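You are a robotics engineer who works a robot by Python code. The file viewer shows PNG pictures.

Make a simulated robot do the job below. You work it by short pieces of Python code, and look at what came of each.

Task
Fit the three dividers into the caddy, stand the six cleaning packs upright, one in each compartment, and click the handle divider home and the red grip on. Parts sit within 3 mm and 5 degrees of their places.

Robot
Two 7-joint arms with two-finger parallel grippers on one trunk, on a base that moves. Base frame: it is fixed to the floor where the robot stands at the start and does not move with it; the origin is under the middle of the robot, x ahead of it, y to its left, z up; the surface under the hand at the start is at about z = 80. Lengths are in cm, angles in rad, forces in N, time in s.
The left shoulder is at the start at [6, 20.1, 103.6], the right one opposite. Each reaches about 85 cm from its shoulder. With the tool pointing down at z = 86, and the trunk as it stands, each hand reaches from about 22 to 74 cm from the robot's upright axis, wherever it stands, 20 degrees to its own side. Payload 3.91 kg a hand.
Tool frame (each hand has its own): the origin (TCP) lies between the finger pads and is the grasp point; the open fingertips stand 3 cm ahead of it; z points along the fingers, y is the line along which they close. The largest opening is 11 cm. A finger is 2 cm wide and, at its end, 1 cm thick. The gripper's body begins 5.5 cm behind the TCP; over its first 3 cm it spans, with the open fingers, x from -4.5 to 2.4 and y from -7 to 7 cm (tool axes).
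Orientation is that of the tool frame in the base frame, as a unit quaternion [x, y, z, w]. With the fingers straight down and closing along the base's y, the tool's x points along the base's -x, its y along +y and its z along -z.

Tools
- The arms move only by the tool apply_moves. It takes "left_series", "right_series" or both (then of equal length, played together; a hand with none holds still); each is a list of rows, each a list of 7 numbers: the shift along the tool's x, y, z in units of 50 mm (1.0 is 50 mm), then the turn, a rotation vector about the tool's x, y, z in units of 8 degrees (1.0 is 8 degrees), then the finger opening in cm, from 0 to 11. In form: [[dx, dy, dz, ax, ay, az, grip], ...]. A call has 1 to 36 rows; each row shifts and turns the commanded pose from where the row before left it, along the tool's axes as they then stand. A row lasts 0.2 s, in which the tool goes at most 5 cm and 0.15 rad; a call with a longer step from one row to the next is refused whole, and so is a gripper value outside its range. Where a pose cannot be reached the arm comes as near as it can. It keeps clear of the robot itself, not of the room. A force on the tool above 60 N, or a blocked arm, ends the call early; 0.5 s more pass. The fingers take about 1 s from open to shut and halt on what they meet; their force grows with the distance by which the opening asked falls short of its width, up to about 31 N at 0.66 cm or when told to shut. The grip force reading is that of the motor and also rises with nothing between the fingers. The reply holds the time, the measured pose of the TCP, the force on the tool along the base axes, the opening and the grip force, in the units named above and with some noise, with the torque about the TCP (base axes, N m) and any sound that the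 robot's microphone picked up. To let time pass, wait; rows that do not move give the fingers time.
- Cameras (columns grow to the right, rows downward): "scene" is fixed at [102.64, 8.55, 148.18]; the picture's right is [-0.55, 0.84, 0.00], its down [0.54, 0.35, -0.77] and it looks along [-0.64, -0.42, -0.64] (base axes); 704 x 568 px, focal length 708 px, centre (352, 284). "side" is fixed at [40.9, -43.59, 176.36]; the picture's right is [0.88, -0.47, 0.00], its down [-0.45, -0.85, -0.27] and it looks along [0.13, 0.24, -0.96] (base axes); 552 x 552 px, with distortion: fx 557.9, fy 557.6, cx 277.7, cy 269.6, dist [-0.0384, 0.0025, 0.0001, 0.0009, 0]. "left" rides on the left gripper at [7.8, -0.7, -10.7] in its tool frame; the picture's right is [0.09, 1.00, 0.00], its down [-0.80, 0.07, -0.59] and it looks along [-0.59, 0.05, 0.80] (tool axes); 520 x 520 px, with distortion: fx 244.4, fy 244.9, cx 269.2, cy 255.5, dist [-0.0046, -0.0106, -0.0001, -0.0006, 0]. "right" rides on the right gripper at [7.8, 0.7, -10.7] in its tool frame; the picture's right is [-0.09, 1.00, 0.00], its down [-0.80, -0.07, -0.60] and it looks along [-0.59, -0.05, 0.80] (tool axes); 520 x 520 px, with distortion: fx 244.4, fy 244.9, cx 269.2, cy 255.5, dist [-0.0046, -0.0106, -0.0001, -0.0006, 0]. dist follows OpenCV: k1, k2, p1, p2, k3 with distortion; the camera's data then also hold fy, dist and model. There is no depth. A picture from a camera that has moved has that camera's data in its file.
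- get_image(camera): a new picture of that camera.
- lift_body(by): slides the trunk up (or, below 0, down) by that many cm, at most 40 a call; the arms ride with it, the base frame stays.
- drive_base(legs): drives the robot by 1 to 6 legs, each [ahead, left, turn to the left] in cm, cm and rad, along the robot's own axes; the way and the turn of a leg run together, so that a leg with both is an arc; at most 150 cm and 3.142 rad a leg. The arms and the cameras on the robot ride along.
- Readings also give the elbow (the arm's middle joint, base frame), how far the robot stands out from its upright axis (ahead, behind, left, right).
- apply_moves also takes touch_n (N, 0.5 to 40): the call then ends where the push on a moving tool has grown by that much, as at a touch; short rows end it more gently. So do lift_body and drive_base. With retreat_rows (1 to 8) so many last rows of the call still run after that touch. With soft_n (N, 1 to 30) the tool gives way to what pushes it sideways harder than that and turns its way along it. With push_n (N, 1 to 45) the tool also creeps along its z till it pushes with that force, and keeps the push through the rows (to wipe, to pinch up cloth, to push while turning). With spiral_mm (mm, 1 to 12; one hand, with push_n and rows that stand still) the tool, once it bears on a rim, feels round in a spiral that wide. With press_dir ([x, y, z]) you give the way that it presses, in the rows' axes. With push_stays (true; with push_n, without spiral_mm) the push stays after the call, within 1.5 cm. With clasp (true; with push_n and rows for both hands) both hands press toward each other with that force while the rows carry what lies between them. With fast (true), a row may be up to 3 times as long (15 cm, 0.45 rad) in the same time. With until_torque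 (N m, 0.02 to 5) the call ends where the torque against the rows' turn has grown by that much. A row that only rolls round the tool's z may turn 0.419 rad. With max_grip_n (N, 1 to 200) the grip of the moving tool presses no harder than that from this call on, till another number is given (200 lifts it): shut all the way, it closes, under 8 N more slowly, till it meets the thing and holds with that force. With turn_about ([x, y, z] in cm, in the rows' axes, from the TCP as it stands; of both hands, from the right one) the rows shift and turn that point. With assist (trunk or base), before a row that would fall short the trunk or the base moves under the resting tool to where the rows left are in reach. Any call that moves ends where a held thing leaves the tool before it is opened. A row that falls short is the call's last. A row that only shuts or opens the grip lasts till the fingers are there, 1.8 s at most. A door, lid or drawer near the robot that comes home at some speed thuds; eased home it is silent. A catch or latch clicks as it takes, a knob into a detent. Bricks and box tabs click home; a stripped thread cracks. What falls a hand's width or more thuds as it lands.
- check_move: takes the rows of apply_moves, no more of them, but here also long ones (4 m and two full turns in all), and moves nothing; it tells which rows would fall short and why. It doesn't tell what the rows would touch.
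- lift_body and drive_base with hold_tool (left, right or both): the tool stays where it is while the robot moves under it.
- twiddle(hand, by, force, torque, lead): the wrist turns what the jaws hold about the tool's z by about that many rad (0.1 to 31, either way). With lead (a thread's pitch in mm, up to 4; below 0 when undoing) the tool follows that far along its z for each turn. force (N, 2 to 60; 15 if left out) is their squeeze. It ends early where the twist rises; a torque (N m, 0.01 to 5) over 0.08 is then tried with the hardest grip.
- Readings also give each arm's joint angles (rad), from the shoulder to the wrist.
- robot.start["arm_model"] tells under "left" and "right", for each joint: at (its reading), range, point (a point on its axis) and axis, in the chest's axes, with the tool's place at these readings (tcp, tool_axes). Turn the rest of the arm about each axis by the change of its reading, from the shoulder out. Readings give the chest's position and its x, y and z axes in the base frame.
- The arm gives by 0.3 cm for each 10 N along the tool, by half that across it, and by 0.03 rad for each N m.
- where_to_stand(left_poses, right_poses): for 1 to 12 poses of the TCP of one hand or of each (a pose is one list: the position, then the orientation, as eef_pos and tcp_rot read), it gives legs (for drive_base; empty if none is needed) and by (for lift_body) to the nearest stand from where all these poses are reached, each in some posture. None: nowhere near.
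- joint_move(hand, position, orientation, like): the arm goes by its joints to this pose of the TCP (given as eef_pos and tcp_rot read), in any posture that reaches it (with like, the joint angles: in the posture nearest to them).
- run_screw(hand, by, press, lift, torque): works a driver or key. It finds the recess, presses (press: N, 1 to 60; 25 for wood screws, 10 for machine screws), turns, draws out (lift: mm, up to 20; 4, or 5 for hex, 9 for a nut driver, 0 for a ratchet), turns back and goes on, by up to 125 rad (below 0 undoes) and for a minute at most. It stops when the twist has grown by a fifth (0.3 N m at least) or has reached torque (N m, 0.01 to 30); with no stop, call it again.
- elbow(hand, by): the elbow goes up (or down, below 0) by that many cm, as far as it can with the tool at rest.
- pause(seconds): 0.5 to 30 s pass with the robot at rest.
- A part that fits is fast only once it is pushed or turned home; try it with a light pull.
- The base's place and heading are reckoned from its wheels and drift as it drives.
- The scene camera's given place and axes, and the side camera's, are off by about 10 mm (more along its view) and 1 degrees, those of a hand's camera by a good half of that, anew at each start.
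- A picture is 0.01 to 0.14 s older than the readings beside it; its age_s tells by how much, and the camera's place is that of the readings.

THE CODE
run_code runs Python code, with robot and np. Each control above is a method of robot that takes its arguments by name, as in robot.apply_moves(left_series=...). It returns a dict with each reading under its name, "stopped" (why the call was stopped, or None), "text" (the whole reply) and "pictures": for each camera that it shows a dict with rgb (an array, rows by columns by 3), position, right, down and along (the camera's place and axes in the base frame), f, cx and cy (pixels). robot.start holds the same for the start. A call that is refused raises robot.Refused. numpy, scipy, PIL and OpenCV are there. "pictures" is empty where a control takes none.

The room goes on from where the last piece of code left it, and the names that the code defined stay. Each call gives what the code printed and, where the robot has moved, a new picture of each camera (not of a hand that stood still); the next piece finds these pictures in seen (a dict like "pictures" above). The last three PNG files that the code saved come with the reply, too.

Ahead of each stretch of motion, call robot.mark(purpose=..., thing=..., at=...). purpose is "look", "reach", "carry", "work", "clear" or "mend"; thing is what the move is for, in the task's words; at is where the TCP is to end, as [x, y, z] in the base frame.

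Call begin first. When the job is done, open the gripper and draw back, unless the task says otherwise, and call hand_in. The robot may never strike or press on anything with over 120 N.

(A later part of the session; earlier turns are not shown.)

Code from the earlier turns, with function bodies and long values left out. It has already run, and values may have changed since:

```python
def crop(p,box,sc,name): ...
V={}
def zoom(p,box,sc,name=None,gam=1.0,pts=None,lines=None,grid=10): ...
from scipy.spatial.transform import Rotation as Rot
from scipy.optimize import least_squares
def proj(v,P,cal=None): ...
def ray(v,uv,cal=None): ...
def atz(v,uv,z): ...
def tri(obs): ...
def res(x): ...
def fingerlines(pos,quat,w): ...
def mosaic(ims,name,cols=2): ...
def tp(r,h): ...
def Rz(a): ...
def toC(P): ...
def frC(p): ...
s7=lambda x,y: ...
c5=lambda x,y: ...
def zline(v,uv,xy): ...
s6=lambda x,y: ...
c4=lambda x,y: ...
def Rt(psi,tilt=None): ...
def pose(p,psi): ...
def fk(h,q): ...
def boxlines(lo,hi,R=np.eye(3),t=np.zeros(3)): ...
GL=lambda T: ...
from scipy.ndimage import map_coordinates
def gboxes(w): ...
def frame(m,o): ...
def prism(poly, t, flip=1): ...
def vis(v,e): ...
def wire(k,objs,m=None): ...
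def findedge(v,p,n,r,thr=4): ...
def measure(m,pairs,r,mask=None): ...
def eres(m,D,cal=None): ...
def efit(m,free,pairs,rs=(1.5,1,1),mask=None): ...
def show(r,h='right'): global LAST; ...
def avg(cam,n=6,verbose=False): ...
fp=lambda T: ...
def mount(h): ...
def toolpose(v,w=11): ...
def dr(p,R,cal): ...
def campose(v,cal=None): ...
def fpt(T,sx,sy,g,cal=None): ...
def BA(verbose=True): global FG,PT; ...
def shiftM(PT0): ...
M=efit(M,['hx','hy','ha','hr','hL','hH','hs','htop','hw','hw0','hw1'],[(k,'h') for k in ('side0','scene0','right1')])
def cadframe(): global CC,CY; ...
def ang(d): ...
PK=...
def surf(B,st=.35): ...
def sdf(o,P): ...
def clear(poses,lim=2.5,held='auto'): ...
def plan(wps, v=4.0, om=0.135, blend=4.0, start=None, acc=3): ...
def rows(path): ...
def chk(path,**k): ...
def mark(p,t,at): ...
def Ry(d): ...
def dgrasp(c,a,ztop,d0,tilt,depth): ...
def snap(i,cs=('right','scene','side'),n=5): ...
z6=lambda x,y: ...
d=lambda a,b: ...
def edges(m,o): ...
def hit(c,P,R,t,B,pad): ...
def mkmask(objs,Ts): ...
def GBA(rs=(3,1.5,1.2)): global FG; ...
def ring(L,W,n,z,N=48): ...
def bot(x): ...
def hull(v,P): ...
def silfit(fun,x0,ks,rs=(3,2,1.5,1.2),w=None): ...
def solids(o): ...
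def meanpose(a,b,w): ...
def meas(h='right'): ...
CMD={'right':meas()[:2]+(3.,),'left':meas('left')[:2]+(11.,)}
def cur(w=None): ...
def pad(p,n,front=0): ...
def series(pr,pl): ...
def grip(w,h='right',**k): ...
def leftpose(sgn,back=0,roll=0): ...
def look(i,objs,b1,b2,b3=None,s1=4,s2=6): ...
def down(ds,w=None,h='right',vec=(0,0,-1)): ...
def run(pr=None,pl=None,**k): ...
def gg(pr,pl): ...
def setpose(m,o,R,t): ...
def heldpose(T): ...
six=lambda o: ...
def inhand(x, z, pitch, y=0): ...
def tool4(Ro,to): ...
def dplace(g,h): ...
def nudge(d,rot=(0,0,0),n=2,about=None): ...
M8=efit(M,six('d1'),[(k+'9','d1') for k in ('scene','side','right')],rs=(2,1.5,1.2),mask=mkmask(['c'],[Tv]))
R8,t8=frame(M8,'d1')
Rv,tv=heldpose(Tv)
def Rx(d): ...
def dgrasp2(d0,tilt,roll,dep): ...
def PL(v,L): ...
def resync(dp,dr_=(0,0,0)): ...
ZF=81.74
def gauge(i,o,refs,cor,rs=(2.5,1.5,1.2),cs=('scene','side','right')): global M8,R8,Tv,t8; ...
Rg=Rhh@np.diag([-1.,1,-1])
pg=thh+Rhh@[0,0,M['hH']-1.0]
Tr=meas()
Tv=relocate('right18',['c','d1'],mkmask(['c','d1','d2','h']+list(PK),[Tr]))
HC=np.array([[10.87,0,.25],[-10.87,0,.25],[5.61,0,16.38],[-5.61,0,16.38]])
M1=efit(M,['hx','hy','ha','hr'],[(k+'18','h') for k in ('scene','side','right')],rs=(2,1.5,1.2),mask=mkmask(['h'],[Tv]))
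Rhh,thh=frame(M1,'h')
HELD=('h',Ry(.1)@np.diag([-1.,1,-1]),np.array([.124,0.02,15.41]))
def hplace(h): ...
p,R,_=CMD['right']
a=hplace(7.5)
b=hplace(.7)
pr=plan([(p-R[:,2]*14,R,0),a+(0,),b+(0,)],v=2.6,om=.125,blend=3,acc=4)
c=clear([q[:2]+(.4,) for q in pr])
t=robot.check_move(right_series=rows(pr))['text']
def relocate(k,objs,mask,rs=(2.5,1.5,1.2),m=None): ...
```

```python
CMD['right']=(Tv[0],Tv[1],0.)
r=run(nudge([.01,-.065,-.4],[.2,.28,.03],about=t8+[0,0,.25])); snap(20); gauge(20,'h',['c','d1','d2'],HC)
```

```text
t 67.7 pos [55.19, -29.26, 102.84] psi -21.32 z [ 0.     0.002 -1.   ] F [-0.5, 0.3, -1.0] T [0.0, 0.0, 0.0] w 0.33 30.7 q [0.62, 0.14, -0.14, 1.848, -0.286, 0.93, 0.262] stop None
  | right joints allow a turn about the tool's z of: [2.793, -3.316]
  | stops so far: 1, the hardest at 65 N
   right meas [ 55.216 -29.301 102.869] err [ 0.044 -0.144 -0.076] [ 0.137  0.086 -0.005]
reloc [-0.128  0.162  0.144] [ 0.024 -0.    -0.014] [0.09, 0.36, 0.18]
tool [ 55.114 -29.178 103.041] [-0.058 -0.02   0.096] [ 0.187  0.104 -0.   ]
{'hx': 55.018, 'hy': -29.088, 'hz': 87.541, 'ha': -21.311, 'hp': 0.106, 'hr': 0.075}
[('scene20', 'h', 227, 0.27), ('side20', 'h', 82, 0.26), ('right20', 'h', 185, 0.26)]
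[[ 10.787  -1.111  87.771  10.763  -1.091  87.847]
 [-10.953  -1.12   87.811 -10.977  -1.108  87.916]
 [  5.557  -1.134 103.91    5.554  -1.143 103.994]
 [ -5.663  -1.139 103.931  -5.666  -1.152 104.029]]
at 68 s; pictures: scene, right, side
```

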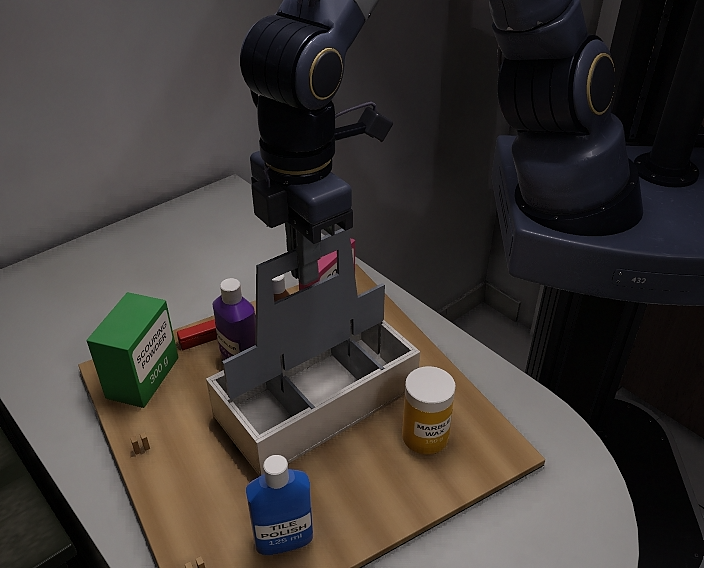

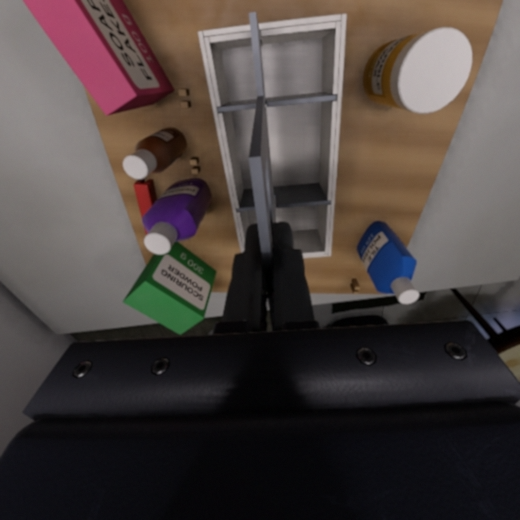

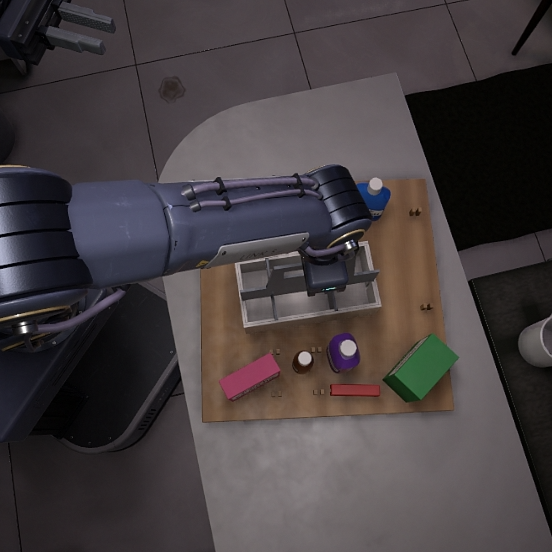

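```python
z20=CMD['right'][0][2]
pr=down([.08,.1,.12,.15,.2,.3]+[.45]*8+[.3,.2]+[.12]*12); pr=[pr[0]]+[(p+Rz(CY)@[.08,0,0],R,g) for p,R,g in pr[1:]]
r=run(pr,touch_n=3); print('travel',z20-CMD['right'][0][2])
snap(21); gauge(21,'h',['c','d1','d2'],HC)
```

```text
t 73.3 pos [55.25, -29.16, 96.94] psi -21.20 z [ 0.     0.002 -1.   ] F [-1.2, 1.0, -3.9] T [-0.03, -0.02, 0.05] w 0.33 30.7 q [0.649, 0.265, -0.164, 1.901, -0.29, 0.744, 0.26] stop stopped in row 25 (right hand): the force on the tool changed by as much as was asked; the commanded pose now lies on the row's line, as far along as the tool got
  | right joints allow a turn about the tool's z of: [3.84, -3.491]
  | heard: snap
  | stops so far: 1, the hardest at 65 N
  | stopped in row 25 (right hand): the force on the tool changed by as much as was asked; the commanded pose now lies on the row's line, as far along as the tool got
   right meas [ 55.309 -29.198  96.933] err [ 0.063 -0.011  0.   ] [0.084 0.078 0.079]
travel 6.012033898305134
reloc [-0.144  0.101  0.036] [-0.015 -0.026 -0.075] [0.1, 0.32, 0.23]
tool [ 55.224 -29.146  96.966] [-0.022  0.041  0.033] [ 0.042  0.063 -0.004]
{'hx': 55.164, 'hy': -29.1, 'hz': 81.673, 'ha': -21.239, 'hp': -0.028, 'hr': -0.058}
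[('scene21', 'h', 189, 0.3), ('side21', 'h', 71, 0.63), ('right21', 'h', 195, 0.4)]
[[ 10.927  -1.054  81.928  10.878  -1.054  81.789]
 [-10.813  -1.092  81.918 -10.862  -1.069  81.824]
 [  5.659  -1.047  98.056   5.644  -1.071  97.927]
 [ -5.561  -1.067  98.05   -5.576  -1.079  97.945]]
at 73 s; pictures: scene, right, side
```

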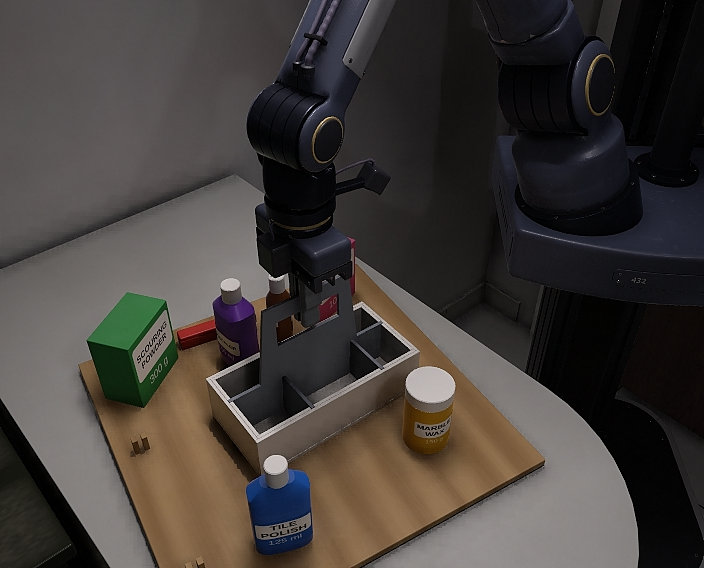

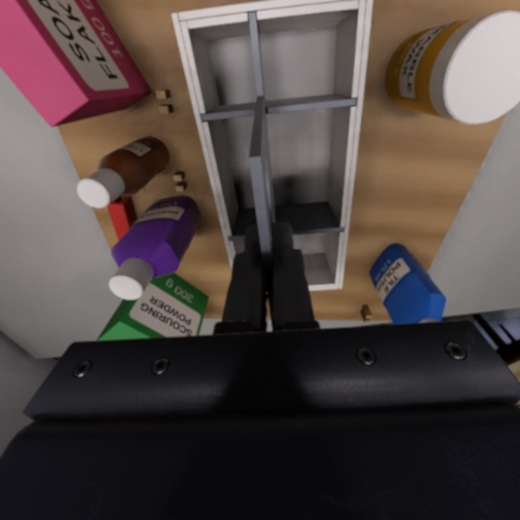

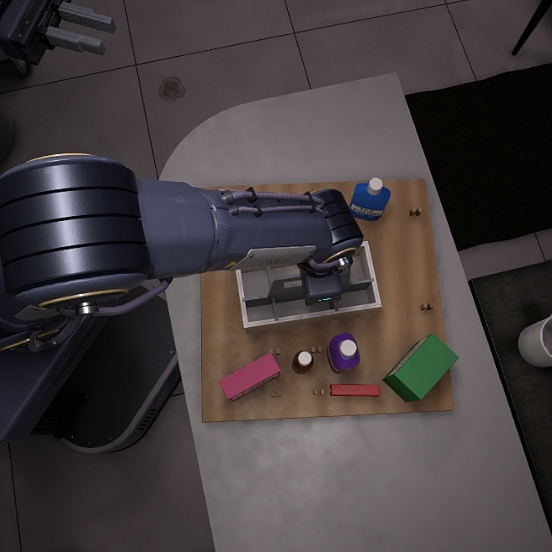

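```python
mark('work','handle divider',CMD['right'][0]-[0,0,.1])
r=run(down([.12]*7),touch_n=16)
snap(22); gauge(22,'h',['c','d1','d2'],HC)
setpose(M,'h',Rz(CY),frC([0,M['gh'],ZF-.25]))
look(22,['c','d1','d2','h'],(160,0,380,300),(200,270,430,470),None,3,5)
zoom(V['scene22'],(200,270,430,470),5,'c.png',gam=.6)
```

```text
t 75.3 pos [55.39, -29.3, 96.94] psi -21.20 z [ 0.     0.002 -1.   ] F [-0.8, 0.9, -1.7] T [-0.05, -0.06, 0.0] w 0.33 31.1 q [0.649, 0.267, -0.166, 1.897, -0.29, 0.745, 0.26] stop stopped in row 7 (right hand): the force on the tool changed by as much as was asked; the commanded pose now lies on the row's line, as far along as the tool got
  | right joints allow a turn about the tool's z of: [3.84, -3.491]
  | stops so far: 1, the hardest at 65 N
  | stopped in row 7 (right hand): the force on the tool changed by as much as was asked; the commanded pose now lies on the row's line, as far along as the tool got
   right meas [ 55.349 -29.273  96.881] err [ 0.102 -0.086 -0.001] [0.04  0.075 0.062]
reloc [-0.061  0.113  0.152] [ 0.026  0.028 -0.074] [0.09, 0.3, 0.2]
tool [ 55.237 -29.137  96.97 ] [-0.009  0.05   0.088] [-0.006  0.11  -0.038]
{'hx': 55.231, 'hy': -29.126, 'hz': 81.669, 'ha': -21.372, 'hp': 0.052, 'hr': 0.089}
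[('scene22', 'h', 188, 0.26), ('side22', 'h', 70, 0.81), ('right22', 'h', 176, 0.39)]
[[ 10.999  -1.081  81.909  10.879  -1.063  81.787]
 [-10.741  -1.068  81.929 -10.861  -1.066  81.832]
 [  5.753  -1.103  98.044   5.653  -1.06   97.928]
 [ -5.467  -1.096  98.054  -5.567  -1.062  97.951]]
at 75 s; pictures: scene, side, a.png, b.png, c.png
```

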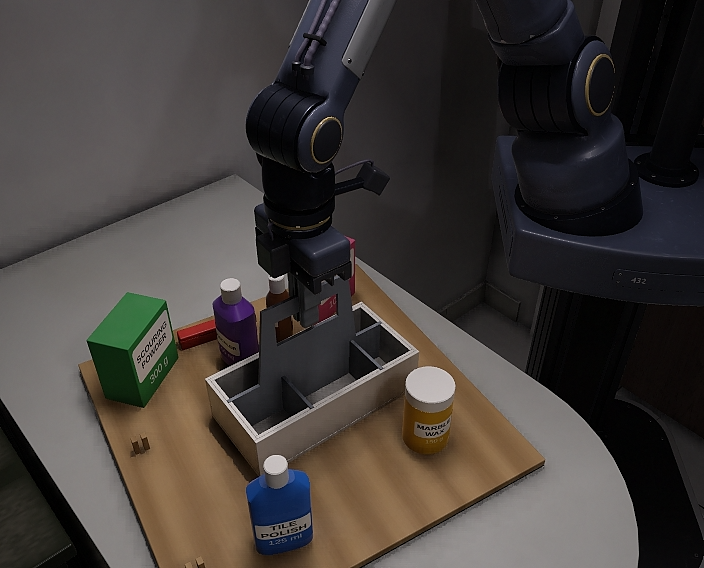

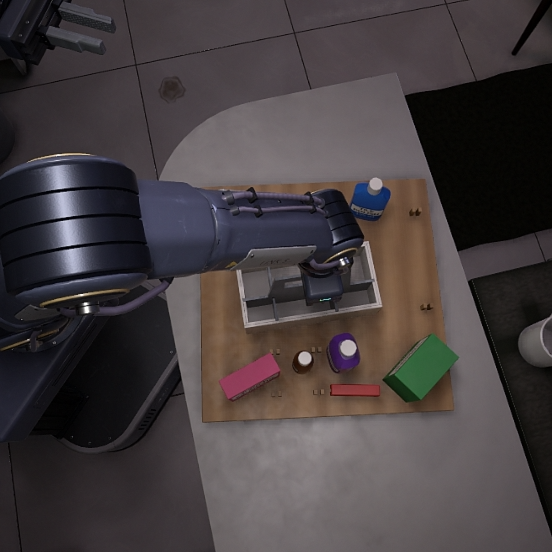

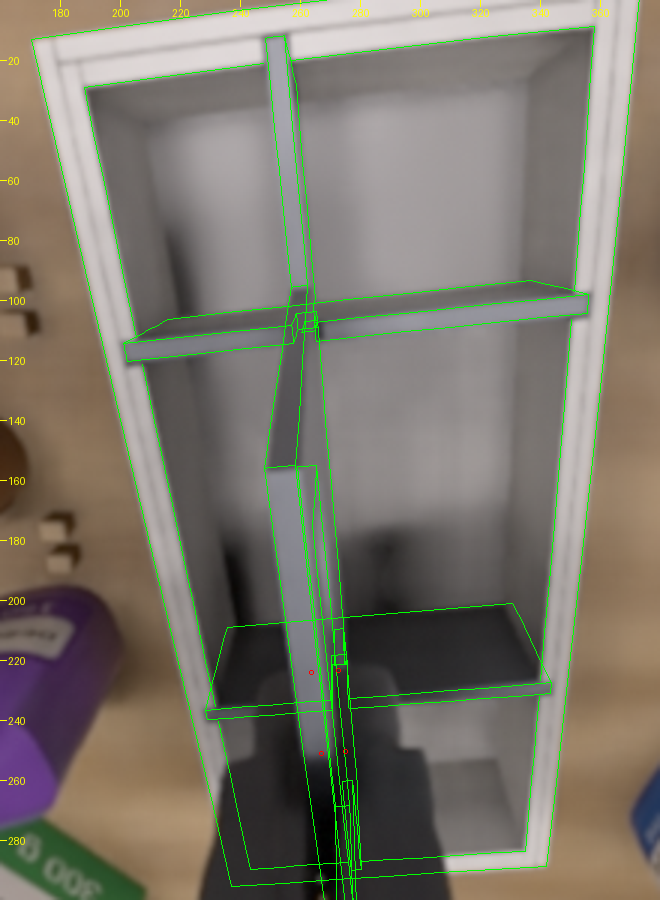

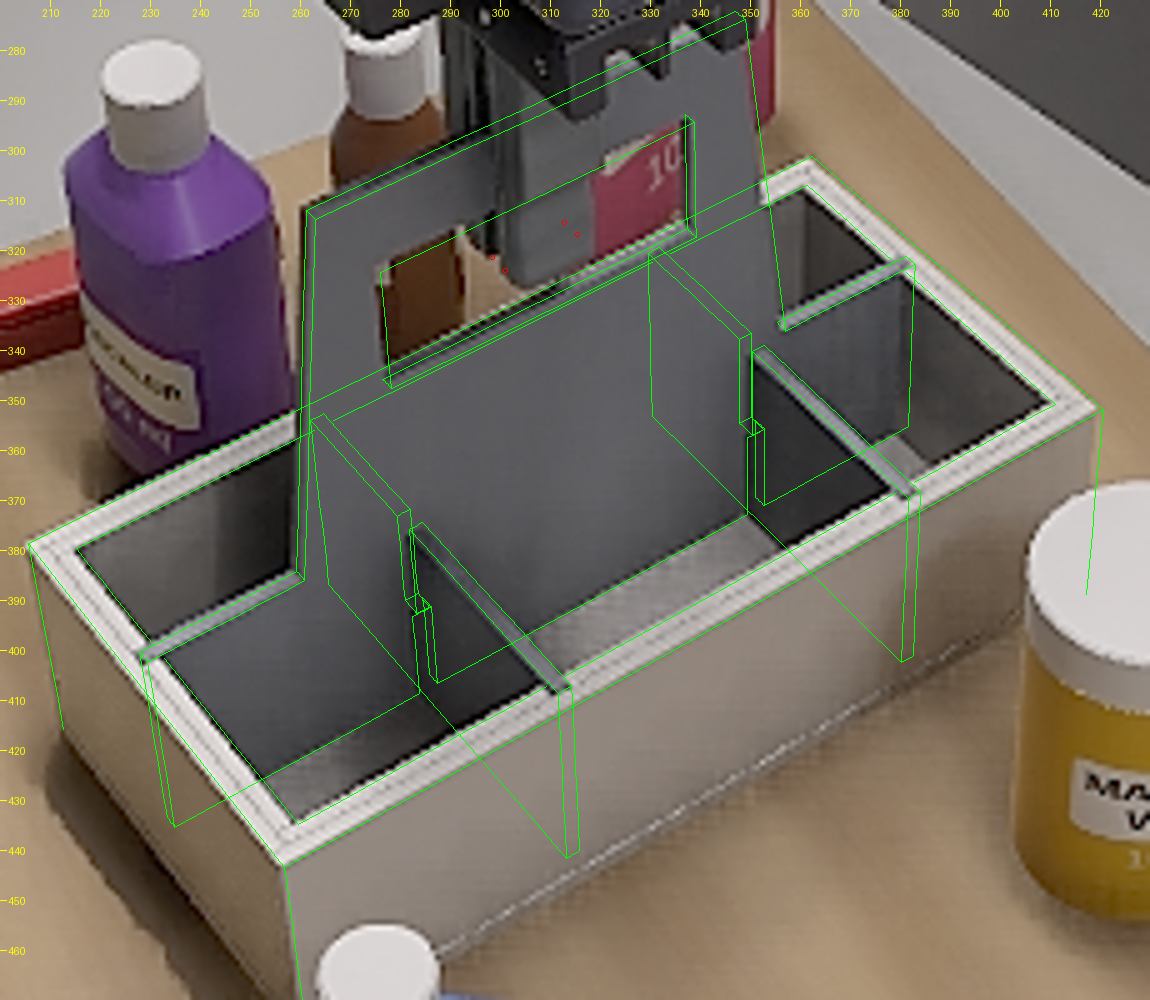

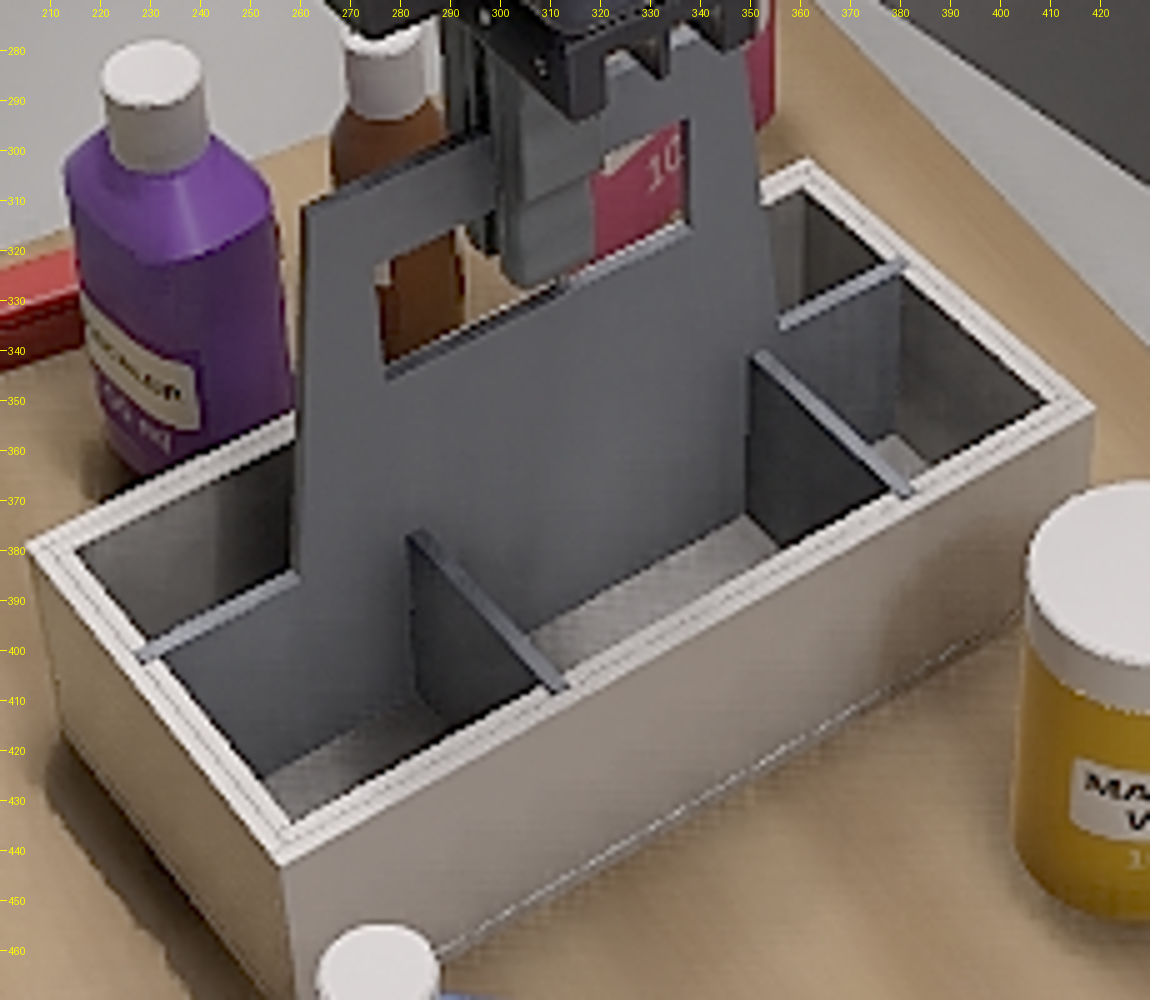

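```python
HELD=None
SL=dict(green=(-1.01,1.99),pink=(-1.01,-3.10),jar=(7.3,1.99),blue=(7.3,-3.10),purple=(-8.31,1.99),brown=(-8.31,-3.10))
def pgrasp(n,psi,ov,tilt=0,off=0):
    R=Rt(psi)@Ry(tilt); k=PK[n]
    return k['p']+Rt(psi)[:,0]*off+R[:,2]*(ov-3),R
def hold(n,T):
    k=PK[n]; return (n,T[1].T@Rz(np.radians(k['a'])),T[1].T@(k['p']-T[0]))
def pplace(n,a,h): return tool4(Rz(np.radians(a)),frC([*SL[n],ZF+PK[n]['H']+h]))
def go(pr,lim=.4,w=None,extra=(),**k):
    c=clear(pr if w is None else [q[:2]+(w,) for q in pr]); t=robot.check_move(right_series=rows(pr+list(extra)))['text']; print(len(pr),c,t)
    assert t=='every row is in reach' and min([v[0] for v in c.values()]+[9])>lim
    return run(pr,**k)
G=pgrasp('green',PK['green']['a']-90,2.0); HELD=hold('green',G); print(clear([G+(10.6,)],held=None),clear([pplace('green',M['ca'],0)+(10,)])); HELD=None
p,R,_=CMD['right']
pr=plan([(p+[0,0,7.5],R,3.),(G[0]+[0,0,10],G[1],10.6),(G[0]+[0,0,3.2],G[1],10.6)],start=(p,R,2.5),v=3,om=.12,blend=2.5,acc=4)
mark('clear','handle divider',p+[0,0,7]); grip(2.5)
mark('reach','scouring powder box',G[0]); go(pr); snap(23)
def setdiv():
    cadframe(); setpose(M,'d1',Rz(CY+np.pi/2),frC([M['g2'],0,ZF-.25])); setpose(M,'d2',Rz(CY+np.pi/2),frC([M['g1'],0,ZF-.25])); setpose(M,'h',Rz(CY),frC([0,M['gh'],ZF-.25]))
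def refit_caddy(i):
    global M
    M.update(efit(M,['cx','cy','ca'],[(k+str(i),'c') for k in('scene','side')],rs=(2,1.5,1.2),mask=mkmask(['c','h']+list(PK),[meas()]))); setdiv()
def locate(i,refs):
    global Tv
    Tr=meas(); Tv=relocate('right%d'%i,refs,mkmask(['c','d1','d2','h']+list(PK),[Tr])); print('tool',Tv[0],Tv[0]-CMD['right'][0],np.degrees(Rot.from_matrix(Tv[1]@CMD['right'][1].T).as_rotvec()))
refit_caddy(23); locate(23,['c','G'])
look(23,['c','G','h','r'],(0,0,520,340),(70,250,430,470),None,2,3)
```

```text
{('g', 'green'): (0.83, 0)} {('g', 'd1'): (2.12, 0), ('g', 'd2'): (2.12, 0), ('g', 'h'): (0.56, 0), ('held', 'c'): (0.27, 0), ('held', 'd1'): (0.24, 0), ('held', 'd2'): (0.25, 0), ('held', 'h'): (0.25, 0)}
t 76.3 pos [55.44, -29.28, 96.85] psi -21.20 z [-0.002  0.002 -1.   ] F [0.2, 0.0, 0.0] T [-0.01, 0.02, -0.03] w 2.54 0.2 q [0.648, 0.269, -0.166, 1.899, -0.29, 0.744, 0.26] stop None
  | right_mean force: [-0.14, -0.02, 0.21]
  | right joints allow a turn about the tool's z of: [3.84, -3.491]
  | stops so far: 1, the hardest at 65 N
   right meas [ 55.448 -29.289  96.855] err [ 0.202 -0.102 -0.027] [0.088 0.166 0.076]
17 {('g', 'h'): (1.03, 0), ('g', 'green'): (1.46, 16)} every row is in reach
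t 79.9 pos [64.19, -49.1, 95.02] psi -74.63 z [-0.003 -0.    -1.   ] F [0.5, 1.0, 0.2] T [0.0, -0.01, 0.0] w 10.64 0.1 q [0.922, 0.658, -0.339, 1.134, 0.077, 1.052, 0.618] stop None
  | right joints allow a turn about the tool's z of: [2.618, -4.014]
  | stops so far: 1, the hardest at 65 N
   right meas [ 64.09  -49.074  94.989] err [ 0.151 -0.027 -0.21 ] [-0.048  0.127  0.259]
{'cx': 55.557, 'cy': -28.19, 'ca': -21.224}
[('scene23', 'c', 202, 0.09), ('side23', 'c', 92, 0.21)]
reloc [-0.023 -0.061  0.131] [ 0.274  0.05  -0.023] [0.32, 0.19]
tool [ 63.954 -49.059  95.051] [ 0.015 -0.012 -0.148] [0.199 0.144 0.207]
at 80 s; pictures: scene, right, left, side, a.png, b.png
```

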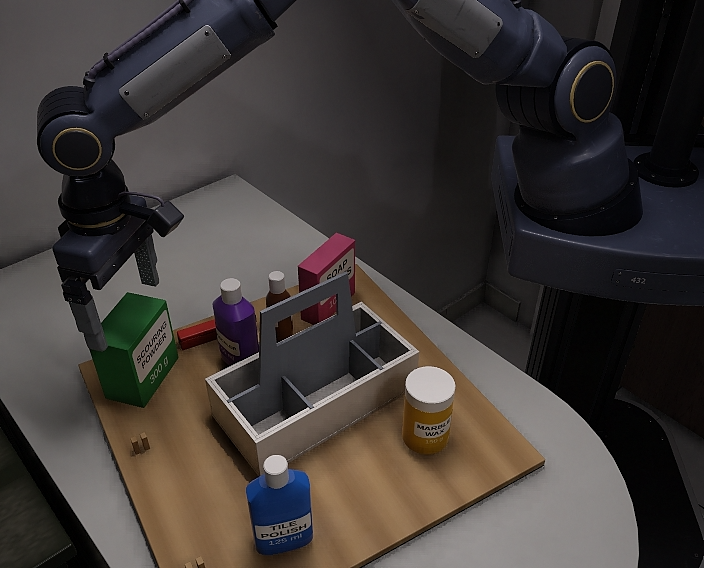

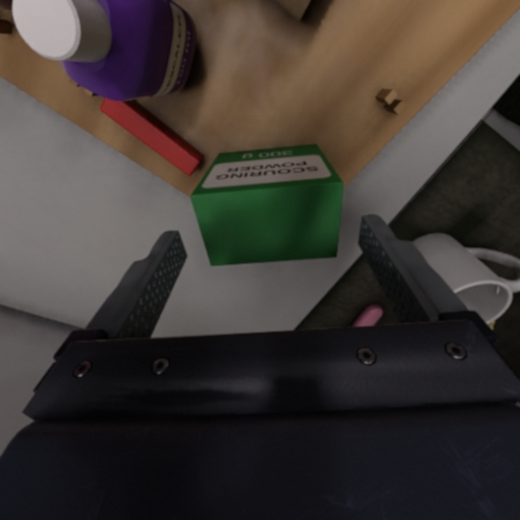

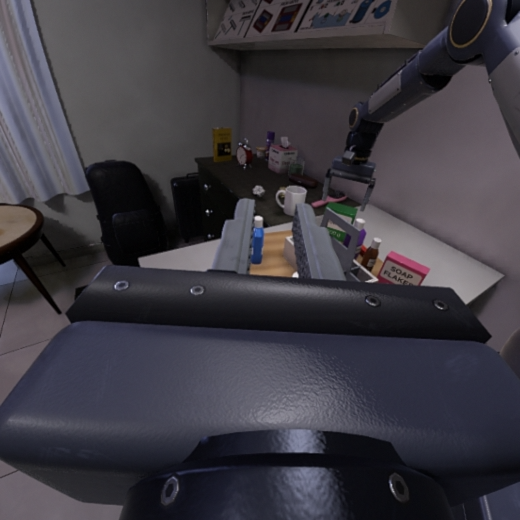

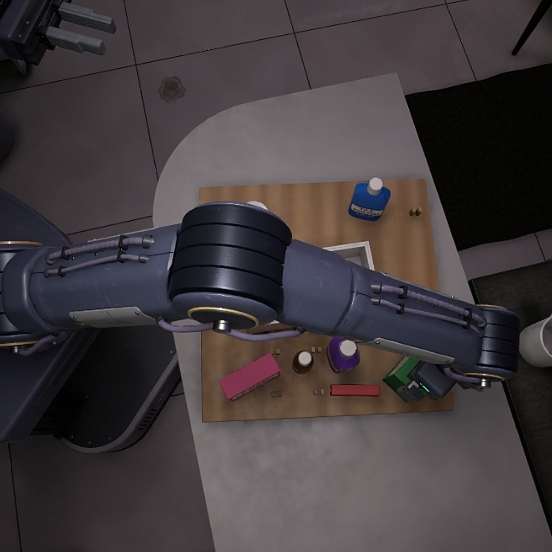

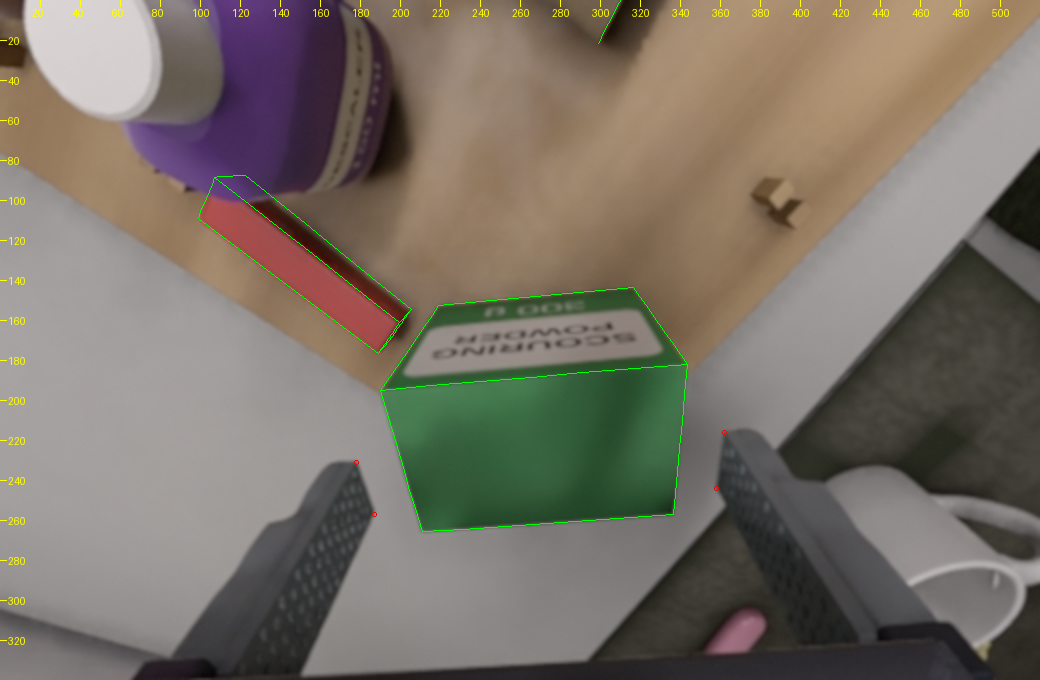

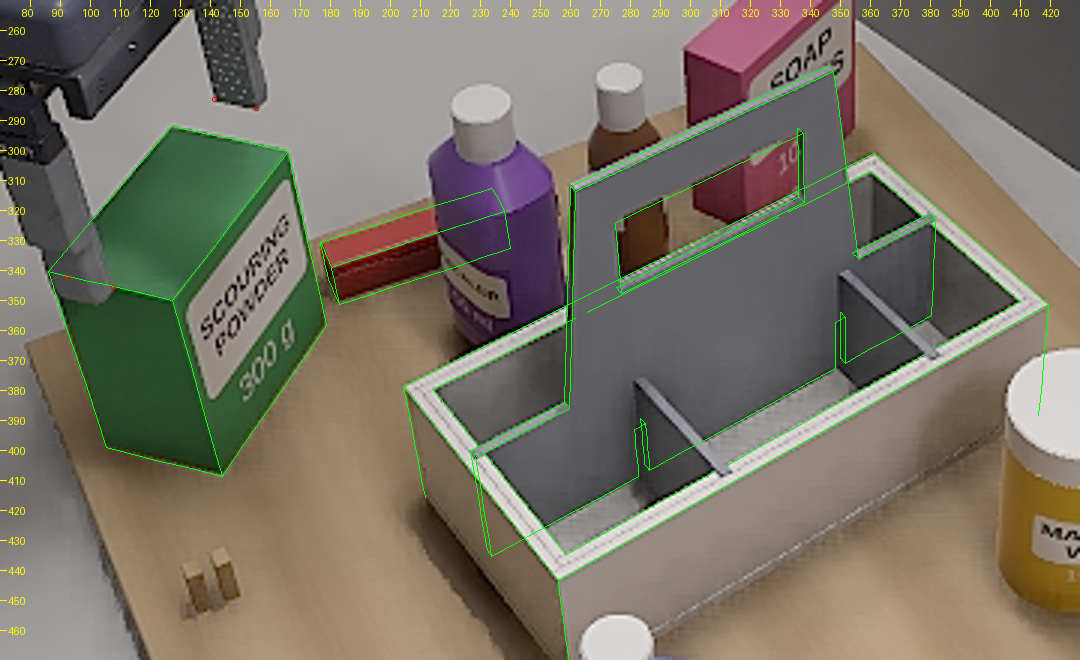

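```python
def sync():
    T=meanpose(Tv,meas(),0); CMD['right']=(.7*Tv[0]+.3*meas()[0],T[1],CMD['right'][2])
sync()
G=pgrasp('green',PK['green']['a']-90,1.9)
run(plan([G+(10.,)],v=1.2)); r=grip(0.,max_grip_n=26); assert 8.5<r['right_grip_width']<9.1
snap(24,cs=('right',)); locate(24,['G']); HELD=hold('green',Tv); print(HELD[2],np.degrees(Rot.from_matrix(HELD[1]).as_euler('ZYX'))); sync()
vv=Rz(CY)[:,1]; p,R,_=CMD['right']; a=pplace('green',M['ca'],19.5); b=pplace('green',M['ca'],6.6)
pr=plan([(p+[0,0,20],R,0),(a[0]+1.8*vv,a[1],0),(b[0]+.2*vv,b[1],0)],v=2.8,om=.1,blend=4,acc=5)
mark('carry','scouring powder box',pplace('green',M['ca'],0)[0]); go(pr,.35,8.95); snap(25)
def pgauge(i,n,o=None):
    global Rv,tv
    k=PK[n]; k['p']=heldpose(meas())[1]; k['a']=ang(heldpose(meas())[0][:,0])
    locate(i,['c','d1','d2','h']); Rv,tv=heldpose(Tv); k['p']=tv
    print('bottom',toC(tv-Rv[:,2]*k['H']),'top',toC(tv),'yaw',ang(Rv[:,0])-M['ca'],'want',SL[n])
    if o:
        setpose(M,o,Rv,tv-Rv[:,2]*k['H']); M[o+'H']=k['H']
        M1=efit(M,six(o),[(c+str(i),o) for c in ('scene','right')],rs=(2.5,1.5,1.2),mask=mkmask(['c','h'],[Tv])); R1,t1=frame(M1,o); print('fit bottom',toC(t1),'top',toC(t1+R1[:,2]*k['H']),'yaw',M1[o+'a']-M['ca'])
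pgauge(25,'green','G'); look(25,['c','G','h'],(60,60,460,340),(200,250,430,470),None,3,4)
```

```text
t 81.3 pos [64.01, -49.0, 92.11] psi -75.05 z [-0.002  0.004 -1.   ] F [-0.1, -1.2, 0.4] T [0.05, -0.04, 0.0] w 10.03 0.0 q [0.939, 0.707, -0.332, 1.143, 0.094, 0.997, 0.611] stop None
  | right joints allow a turn about the tool's z of: [2.793, -4.014]
  | stops so far: 1, the hardest at 65 N
   right meas [ 63.985 -49.135  92.098] err [ 0.046 -0.087 -0.002] [ 0.171  0.047 -0.056]
t 82.3 pos [64.05, -49.14, 92.17] psi -75.05 z [-0.005  0.004 -1.   ] F [0.5, -0.5, 1.2] T [-0.02, -0.06, -0.01] w 8.97 24.5 q [0.939, 0.709, -0.332, 1.138, 0.093, 1.0, 0.613] stop None
  | right_mean force: [-0.12, -0.29, -0.16]
  | right joints allow a turn about the tool's z of: [2.793, -4.014]
  | stops so far: 1, the hardest at 65 N
   right meas [ 64.022 -49.166  92.102] err [ 0.083 -0.119  0.003] [ 0.156  0.163 -0.071]
reloc [-0.016  0.04   0.096] [ 0.317  0.086 -0.078] [0.15]
tool [ 63.951 -49.094  92.086] [ 0.012 -0.047 -0.013] [ 0.42   0.139 -0.094]
[0.04  0.001 1.087] [ 89.906   0.025 179.558]
25 {('held', 'r'): (1.28, 2), ('held', 'h'): (0.45, 24), ('g', 'h'): (2.06, 24), ('held', 'c'): (0.86, 24), ('held', 'd1'): (0.87, 24), ('held', 'd2'): (0.87, 24)} every row is in reach
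t 87.5 pos [55.41, -25.56, 99.17] psi -111.35 z [ 0.009  0.004 -1.   ] F [0.4, 0.5, -3.9] T [0.0, 0.0, 0.02] w 8.97 24.3 q [0.405, 0.222, -0.311, 1.93, -0.276, 0.78, 1.918] stop None
  | right joints allow a turn about the tool's z of: [2.269, -5.236]
  | stops so far: 1, the hardest at 65 N
   right meas [ 55.327 -25.656  99.132] err [-0.064  0.172 -0.175] [-0.203 -0.392 -0.04 ]
reloc [0.029 0.137 0.066] [-0.032  0.021  0.007] [0.12, 0.45, 0.58, 0.17]
tool [ 55.27  -25.621  99.165] [-0.12   0.207 -0.141] [-0.246 -0.362 -0.04 ]
bottom [-1.115  2.321 88.199] top [-1.189  2.338 98.078] yaw -0.03946654250353632 want (-1.01, 1.99)
{'Gx': 55.345, 'Gy': -25.65, 'Gz': 88.277, 'Ga': -21.127, 'Gp': -0.313, 'Gr': -0.495}
[('scene25', 'G', 111, 0.18), ('right25', 'G', 132, 0.13)]
fit bottom [-1.118  2.291 88.277] top [-1.172  2.376 98.155] yaw 0.09761462169195312
at 88 s; pictures: scene, right, left, side, a.png, b.png
```

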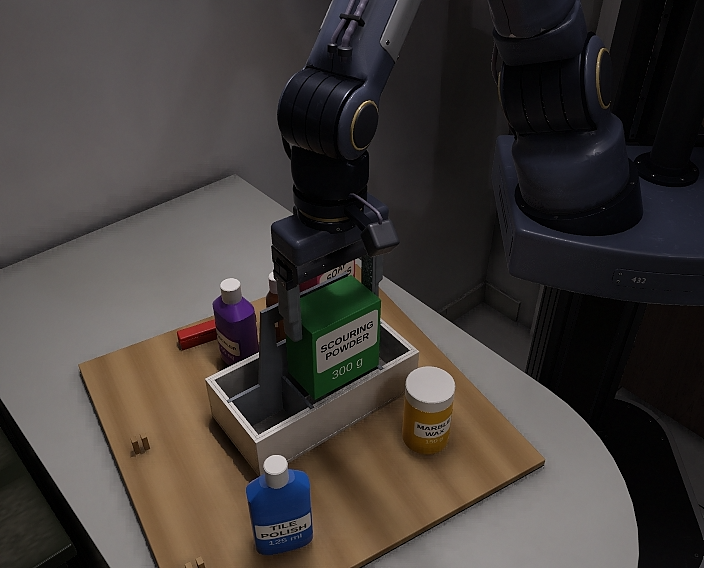

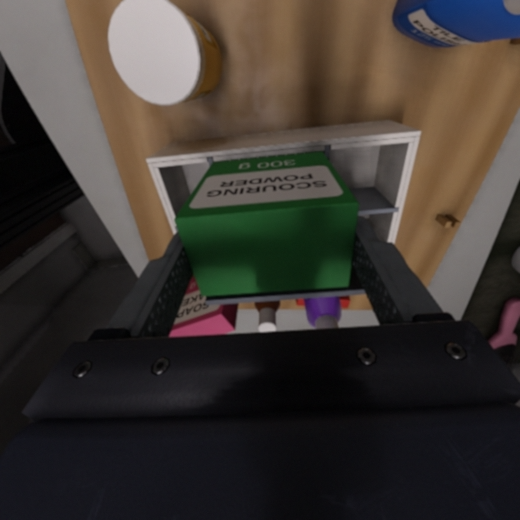

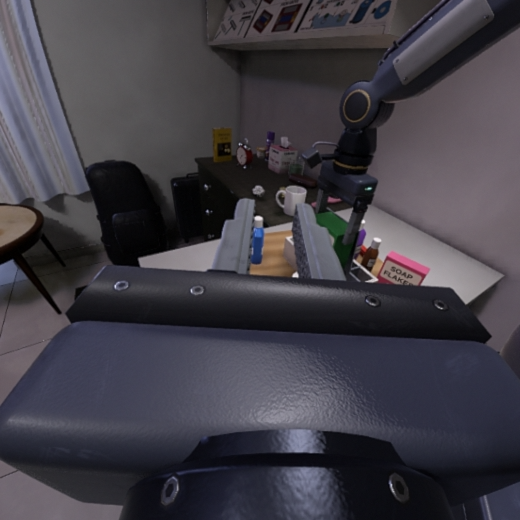

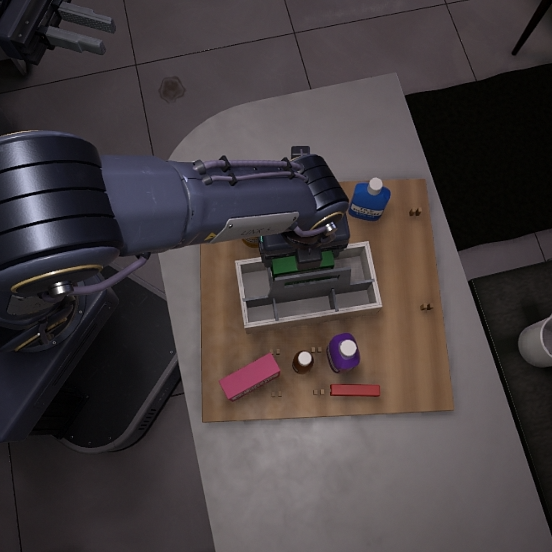

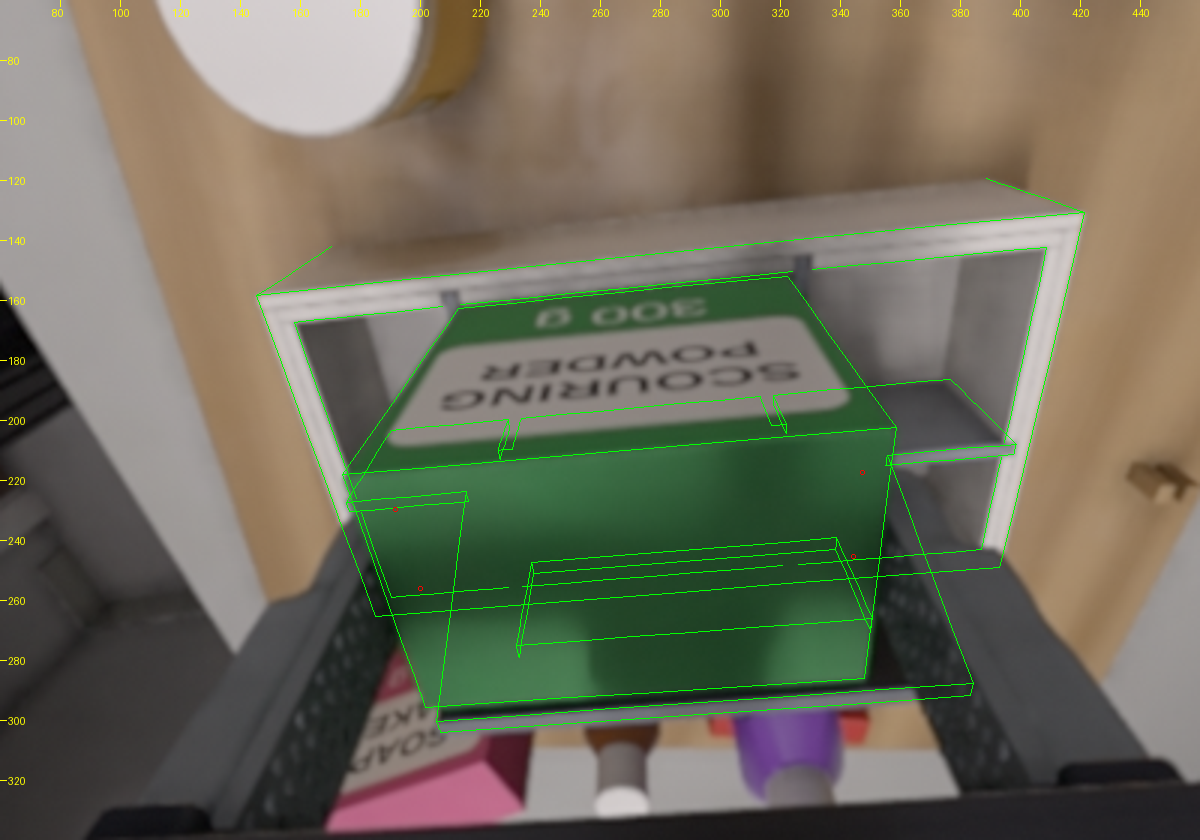

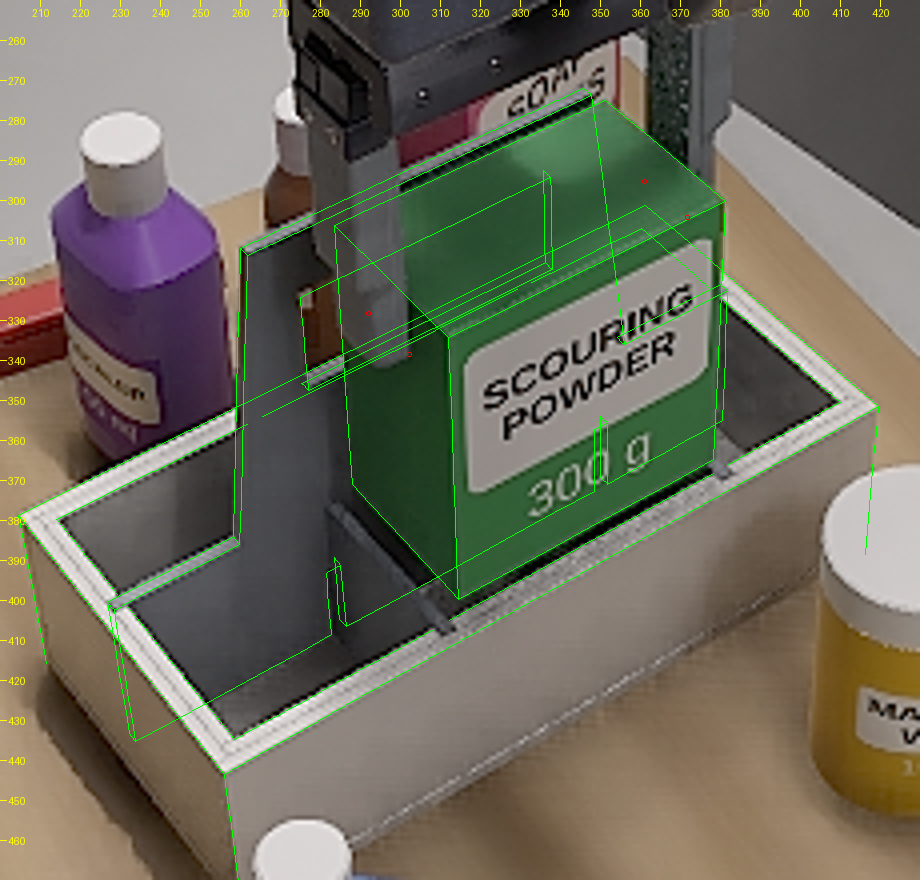

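```python
def lower(n,d,rot=(0,0,0),zb=None,touch=4):
    bot=tv-Rv[:,2]*PK[n]['H']; zb=bot[2] if zb is None else zb
    pr=nudge([d[0],d[1],-.25],rot,n=2,about=bot); rest=zb-.25-ZF; ds=[.15,.2,.3]
    k=int(np.ceil((rest-sum(ds)-.6)/.48)); ds+=[(rest-sum(ds)-.6)/k]*k+[.3,.2,.15,.15,.15,.15,.15]
    p,R,g=pr[-1]
    for x in np.cumsum(ds): pr.append((p-[0,0,x],R,g))
    z0=pr[0][0][2]; r=run(pr,touch_n=touch); print('travel',z0-CMD['right'][0][2],'expected',zb-ZF); return r
sync(); r=lower('green',(.12,-.31),(.25,.33,0))
```

```text
t 92.4 pos [55.46, -26.02, 92.8] psi -111.35 z [ 0.003  0.009 -1.   ] F [0.2, -0.2, -3.5] T [-0.02, -0.02, 0.02] w 8.97 24.5 q [0.476, 0.382, -0.318, 1.95, -0.222, 0.592, 1.854] stop stopped in row 22 (right hand): the force on the tool changed by as much as was asked; the commanded pose now lies on the row's line, as far along as the tool got
  | right joints allow a turn about the tool's z of: [2.269, -5.585]
  | stops so far: 1, the hardest at 65 N
  | stopped in row 22 (right hand): the force on the tool changed by as much as was asked; the commanded pose now lies on the row's line, as far along as the tool got
   right meas [ 55.414 -26.075  92.776] err [ 0.085 -0.044  0.001] [0.047 0.136 0.024]
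travel 6.379358476308198 expected 6.458952408309557
at 92 s; pictures: scene, right, side
```

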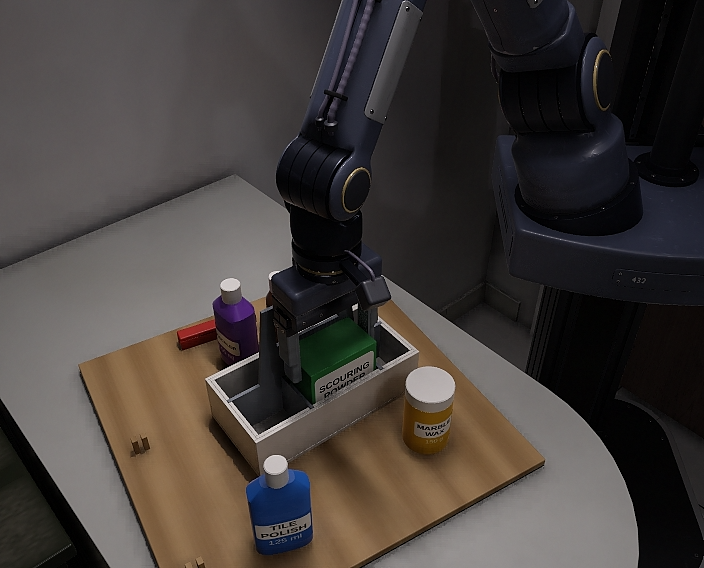

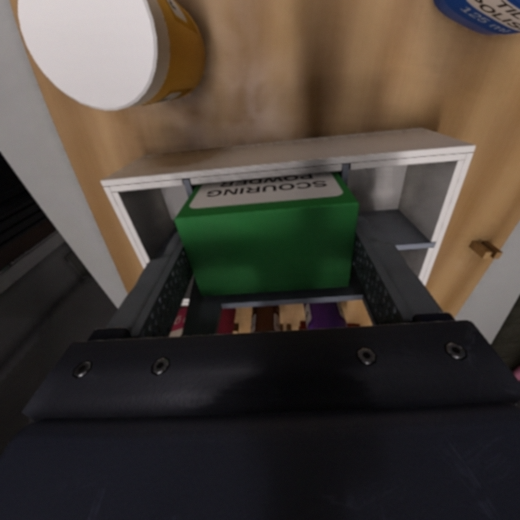

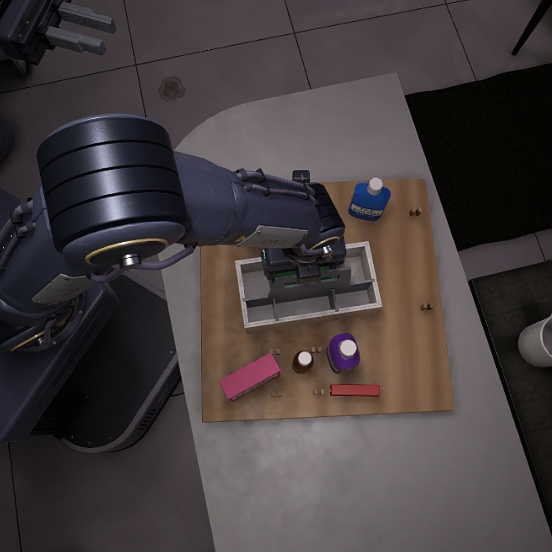

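```python
def placed(n,a): PK[n].update(p=frC([*SL[n],ZF+PK[n]['H']]),a=a)
placed('green',M['ca']); setpose(M,'G',Rz(CY),frC([*SL['green'],ZF]))
for ov,tilt,off in [(1.2,0,0),(2,8,-.3),(2,10,-.3),(2.2,12,-.3),(2.2,12,-.2)]:
    G=pgrasp('pink',PK['pink']['a']-90,ov,tilt,off); HELD=hold('pink',G)
    print(ov,tilt,off,clear([G+(10.2,)],held=None),clear([pplace('pink',M['ca'],0)+(10,)],held=None))
HELD=None
```

```text
1.2 0 0 {('g', 'pink'): (0.63, 0), ('g', 'brown'): (0.91, 0)} {('g', 'd1'): (2.42, 0), ('g', 'd2'): (2.42, 0), ('g', 'h'): (0.55, 0), ('g', 'green'): (1.53, 0)}
2 8 -0.3 {('g', 'pink'): (0.63, 0), ('g', 'brown'): (0.81, 0)} {('g', 'c'): (1.72, 0), ('g', 'd1'): (1.5, 0), ('g', 'd2'): (1.5, 0), ('g', 'h'): (0.62, 0), ('g', 'green'): (1.56, 0)}
2 10 -0.3 {('g', 'pink'): (0.63, 0), ('g', 'brown'): (0.82, 0)} {('g', 'c'): (1.73, 0), ('g', 'd1'): (1.47, 0), ('g', 'd2'): (1.47, 0), ('g', 'h'): (0.76, 0), ('g', 'green'): (1.5, 0)}
2.2 12 -0.3 {('g', 'pink'): (0.63, 0), ('g', 'brown'): (0.83, 0)} {('g', 'c'): (1.62, 0), ('g', 'd1'): (1.26, 0), ('g', 'd2'): (1.26, 0), ('g', 'h'): (0.65, 0), ('g', 'green'): (1.41, 0)}
2.2 12 -0.2 {('g', 'pink'): (0.63, 0), ('g', 'brown'): (0.85, 0)} {('g', 'c'): (1.68, 0), ('g', 'd1'): (1.26, 0), ('g', 'd2'): (1.26, 0), ('g', 'h'): (0.55, 0), ('g', 'green'): (1.32, 0)}
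at 92 s; pictures: none, as the robot has not moved
```

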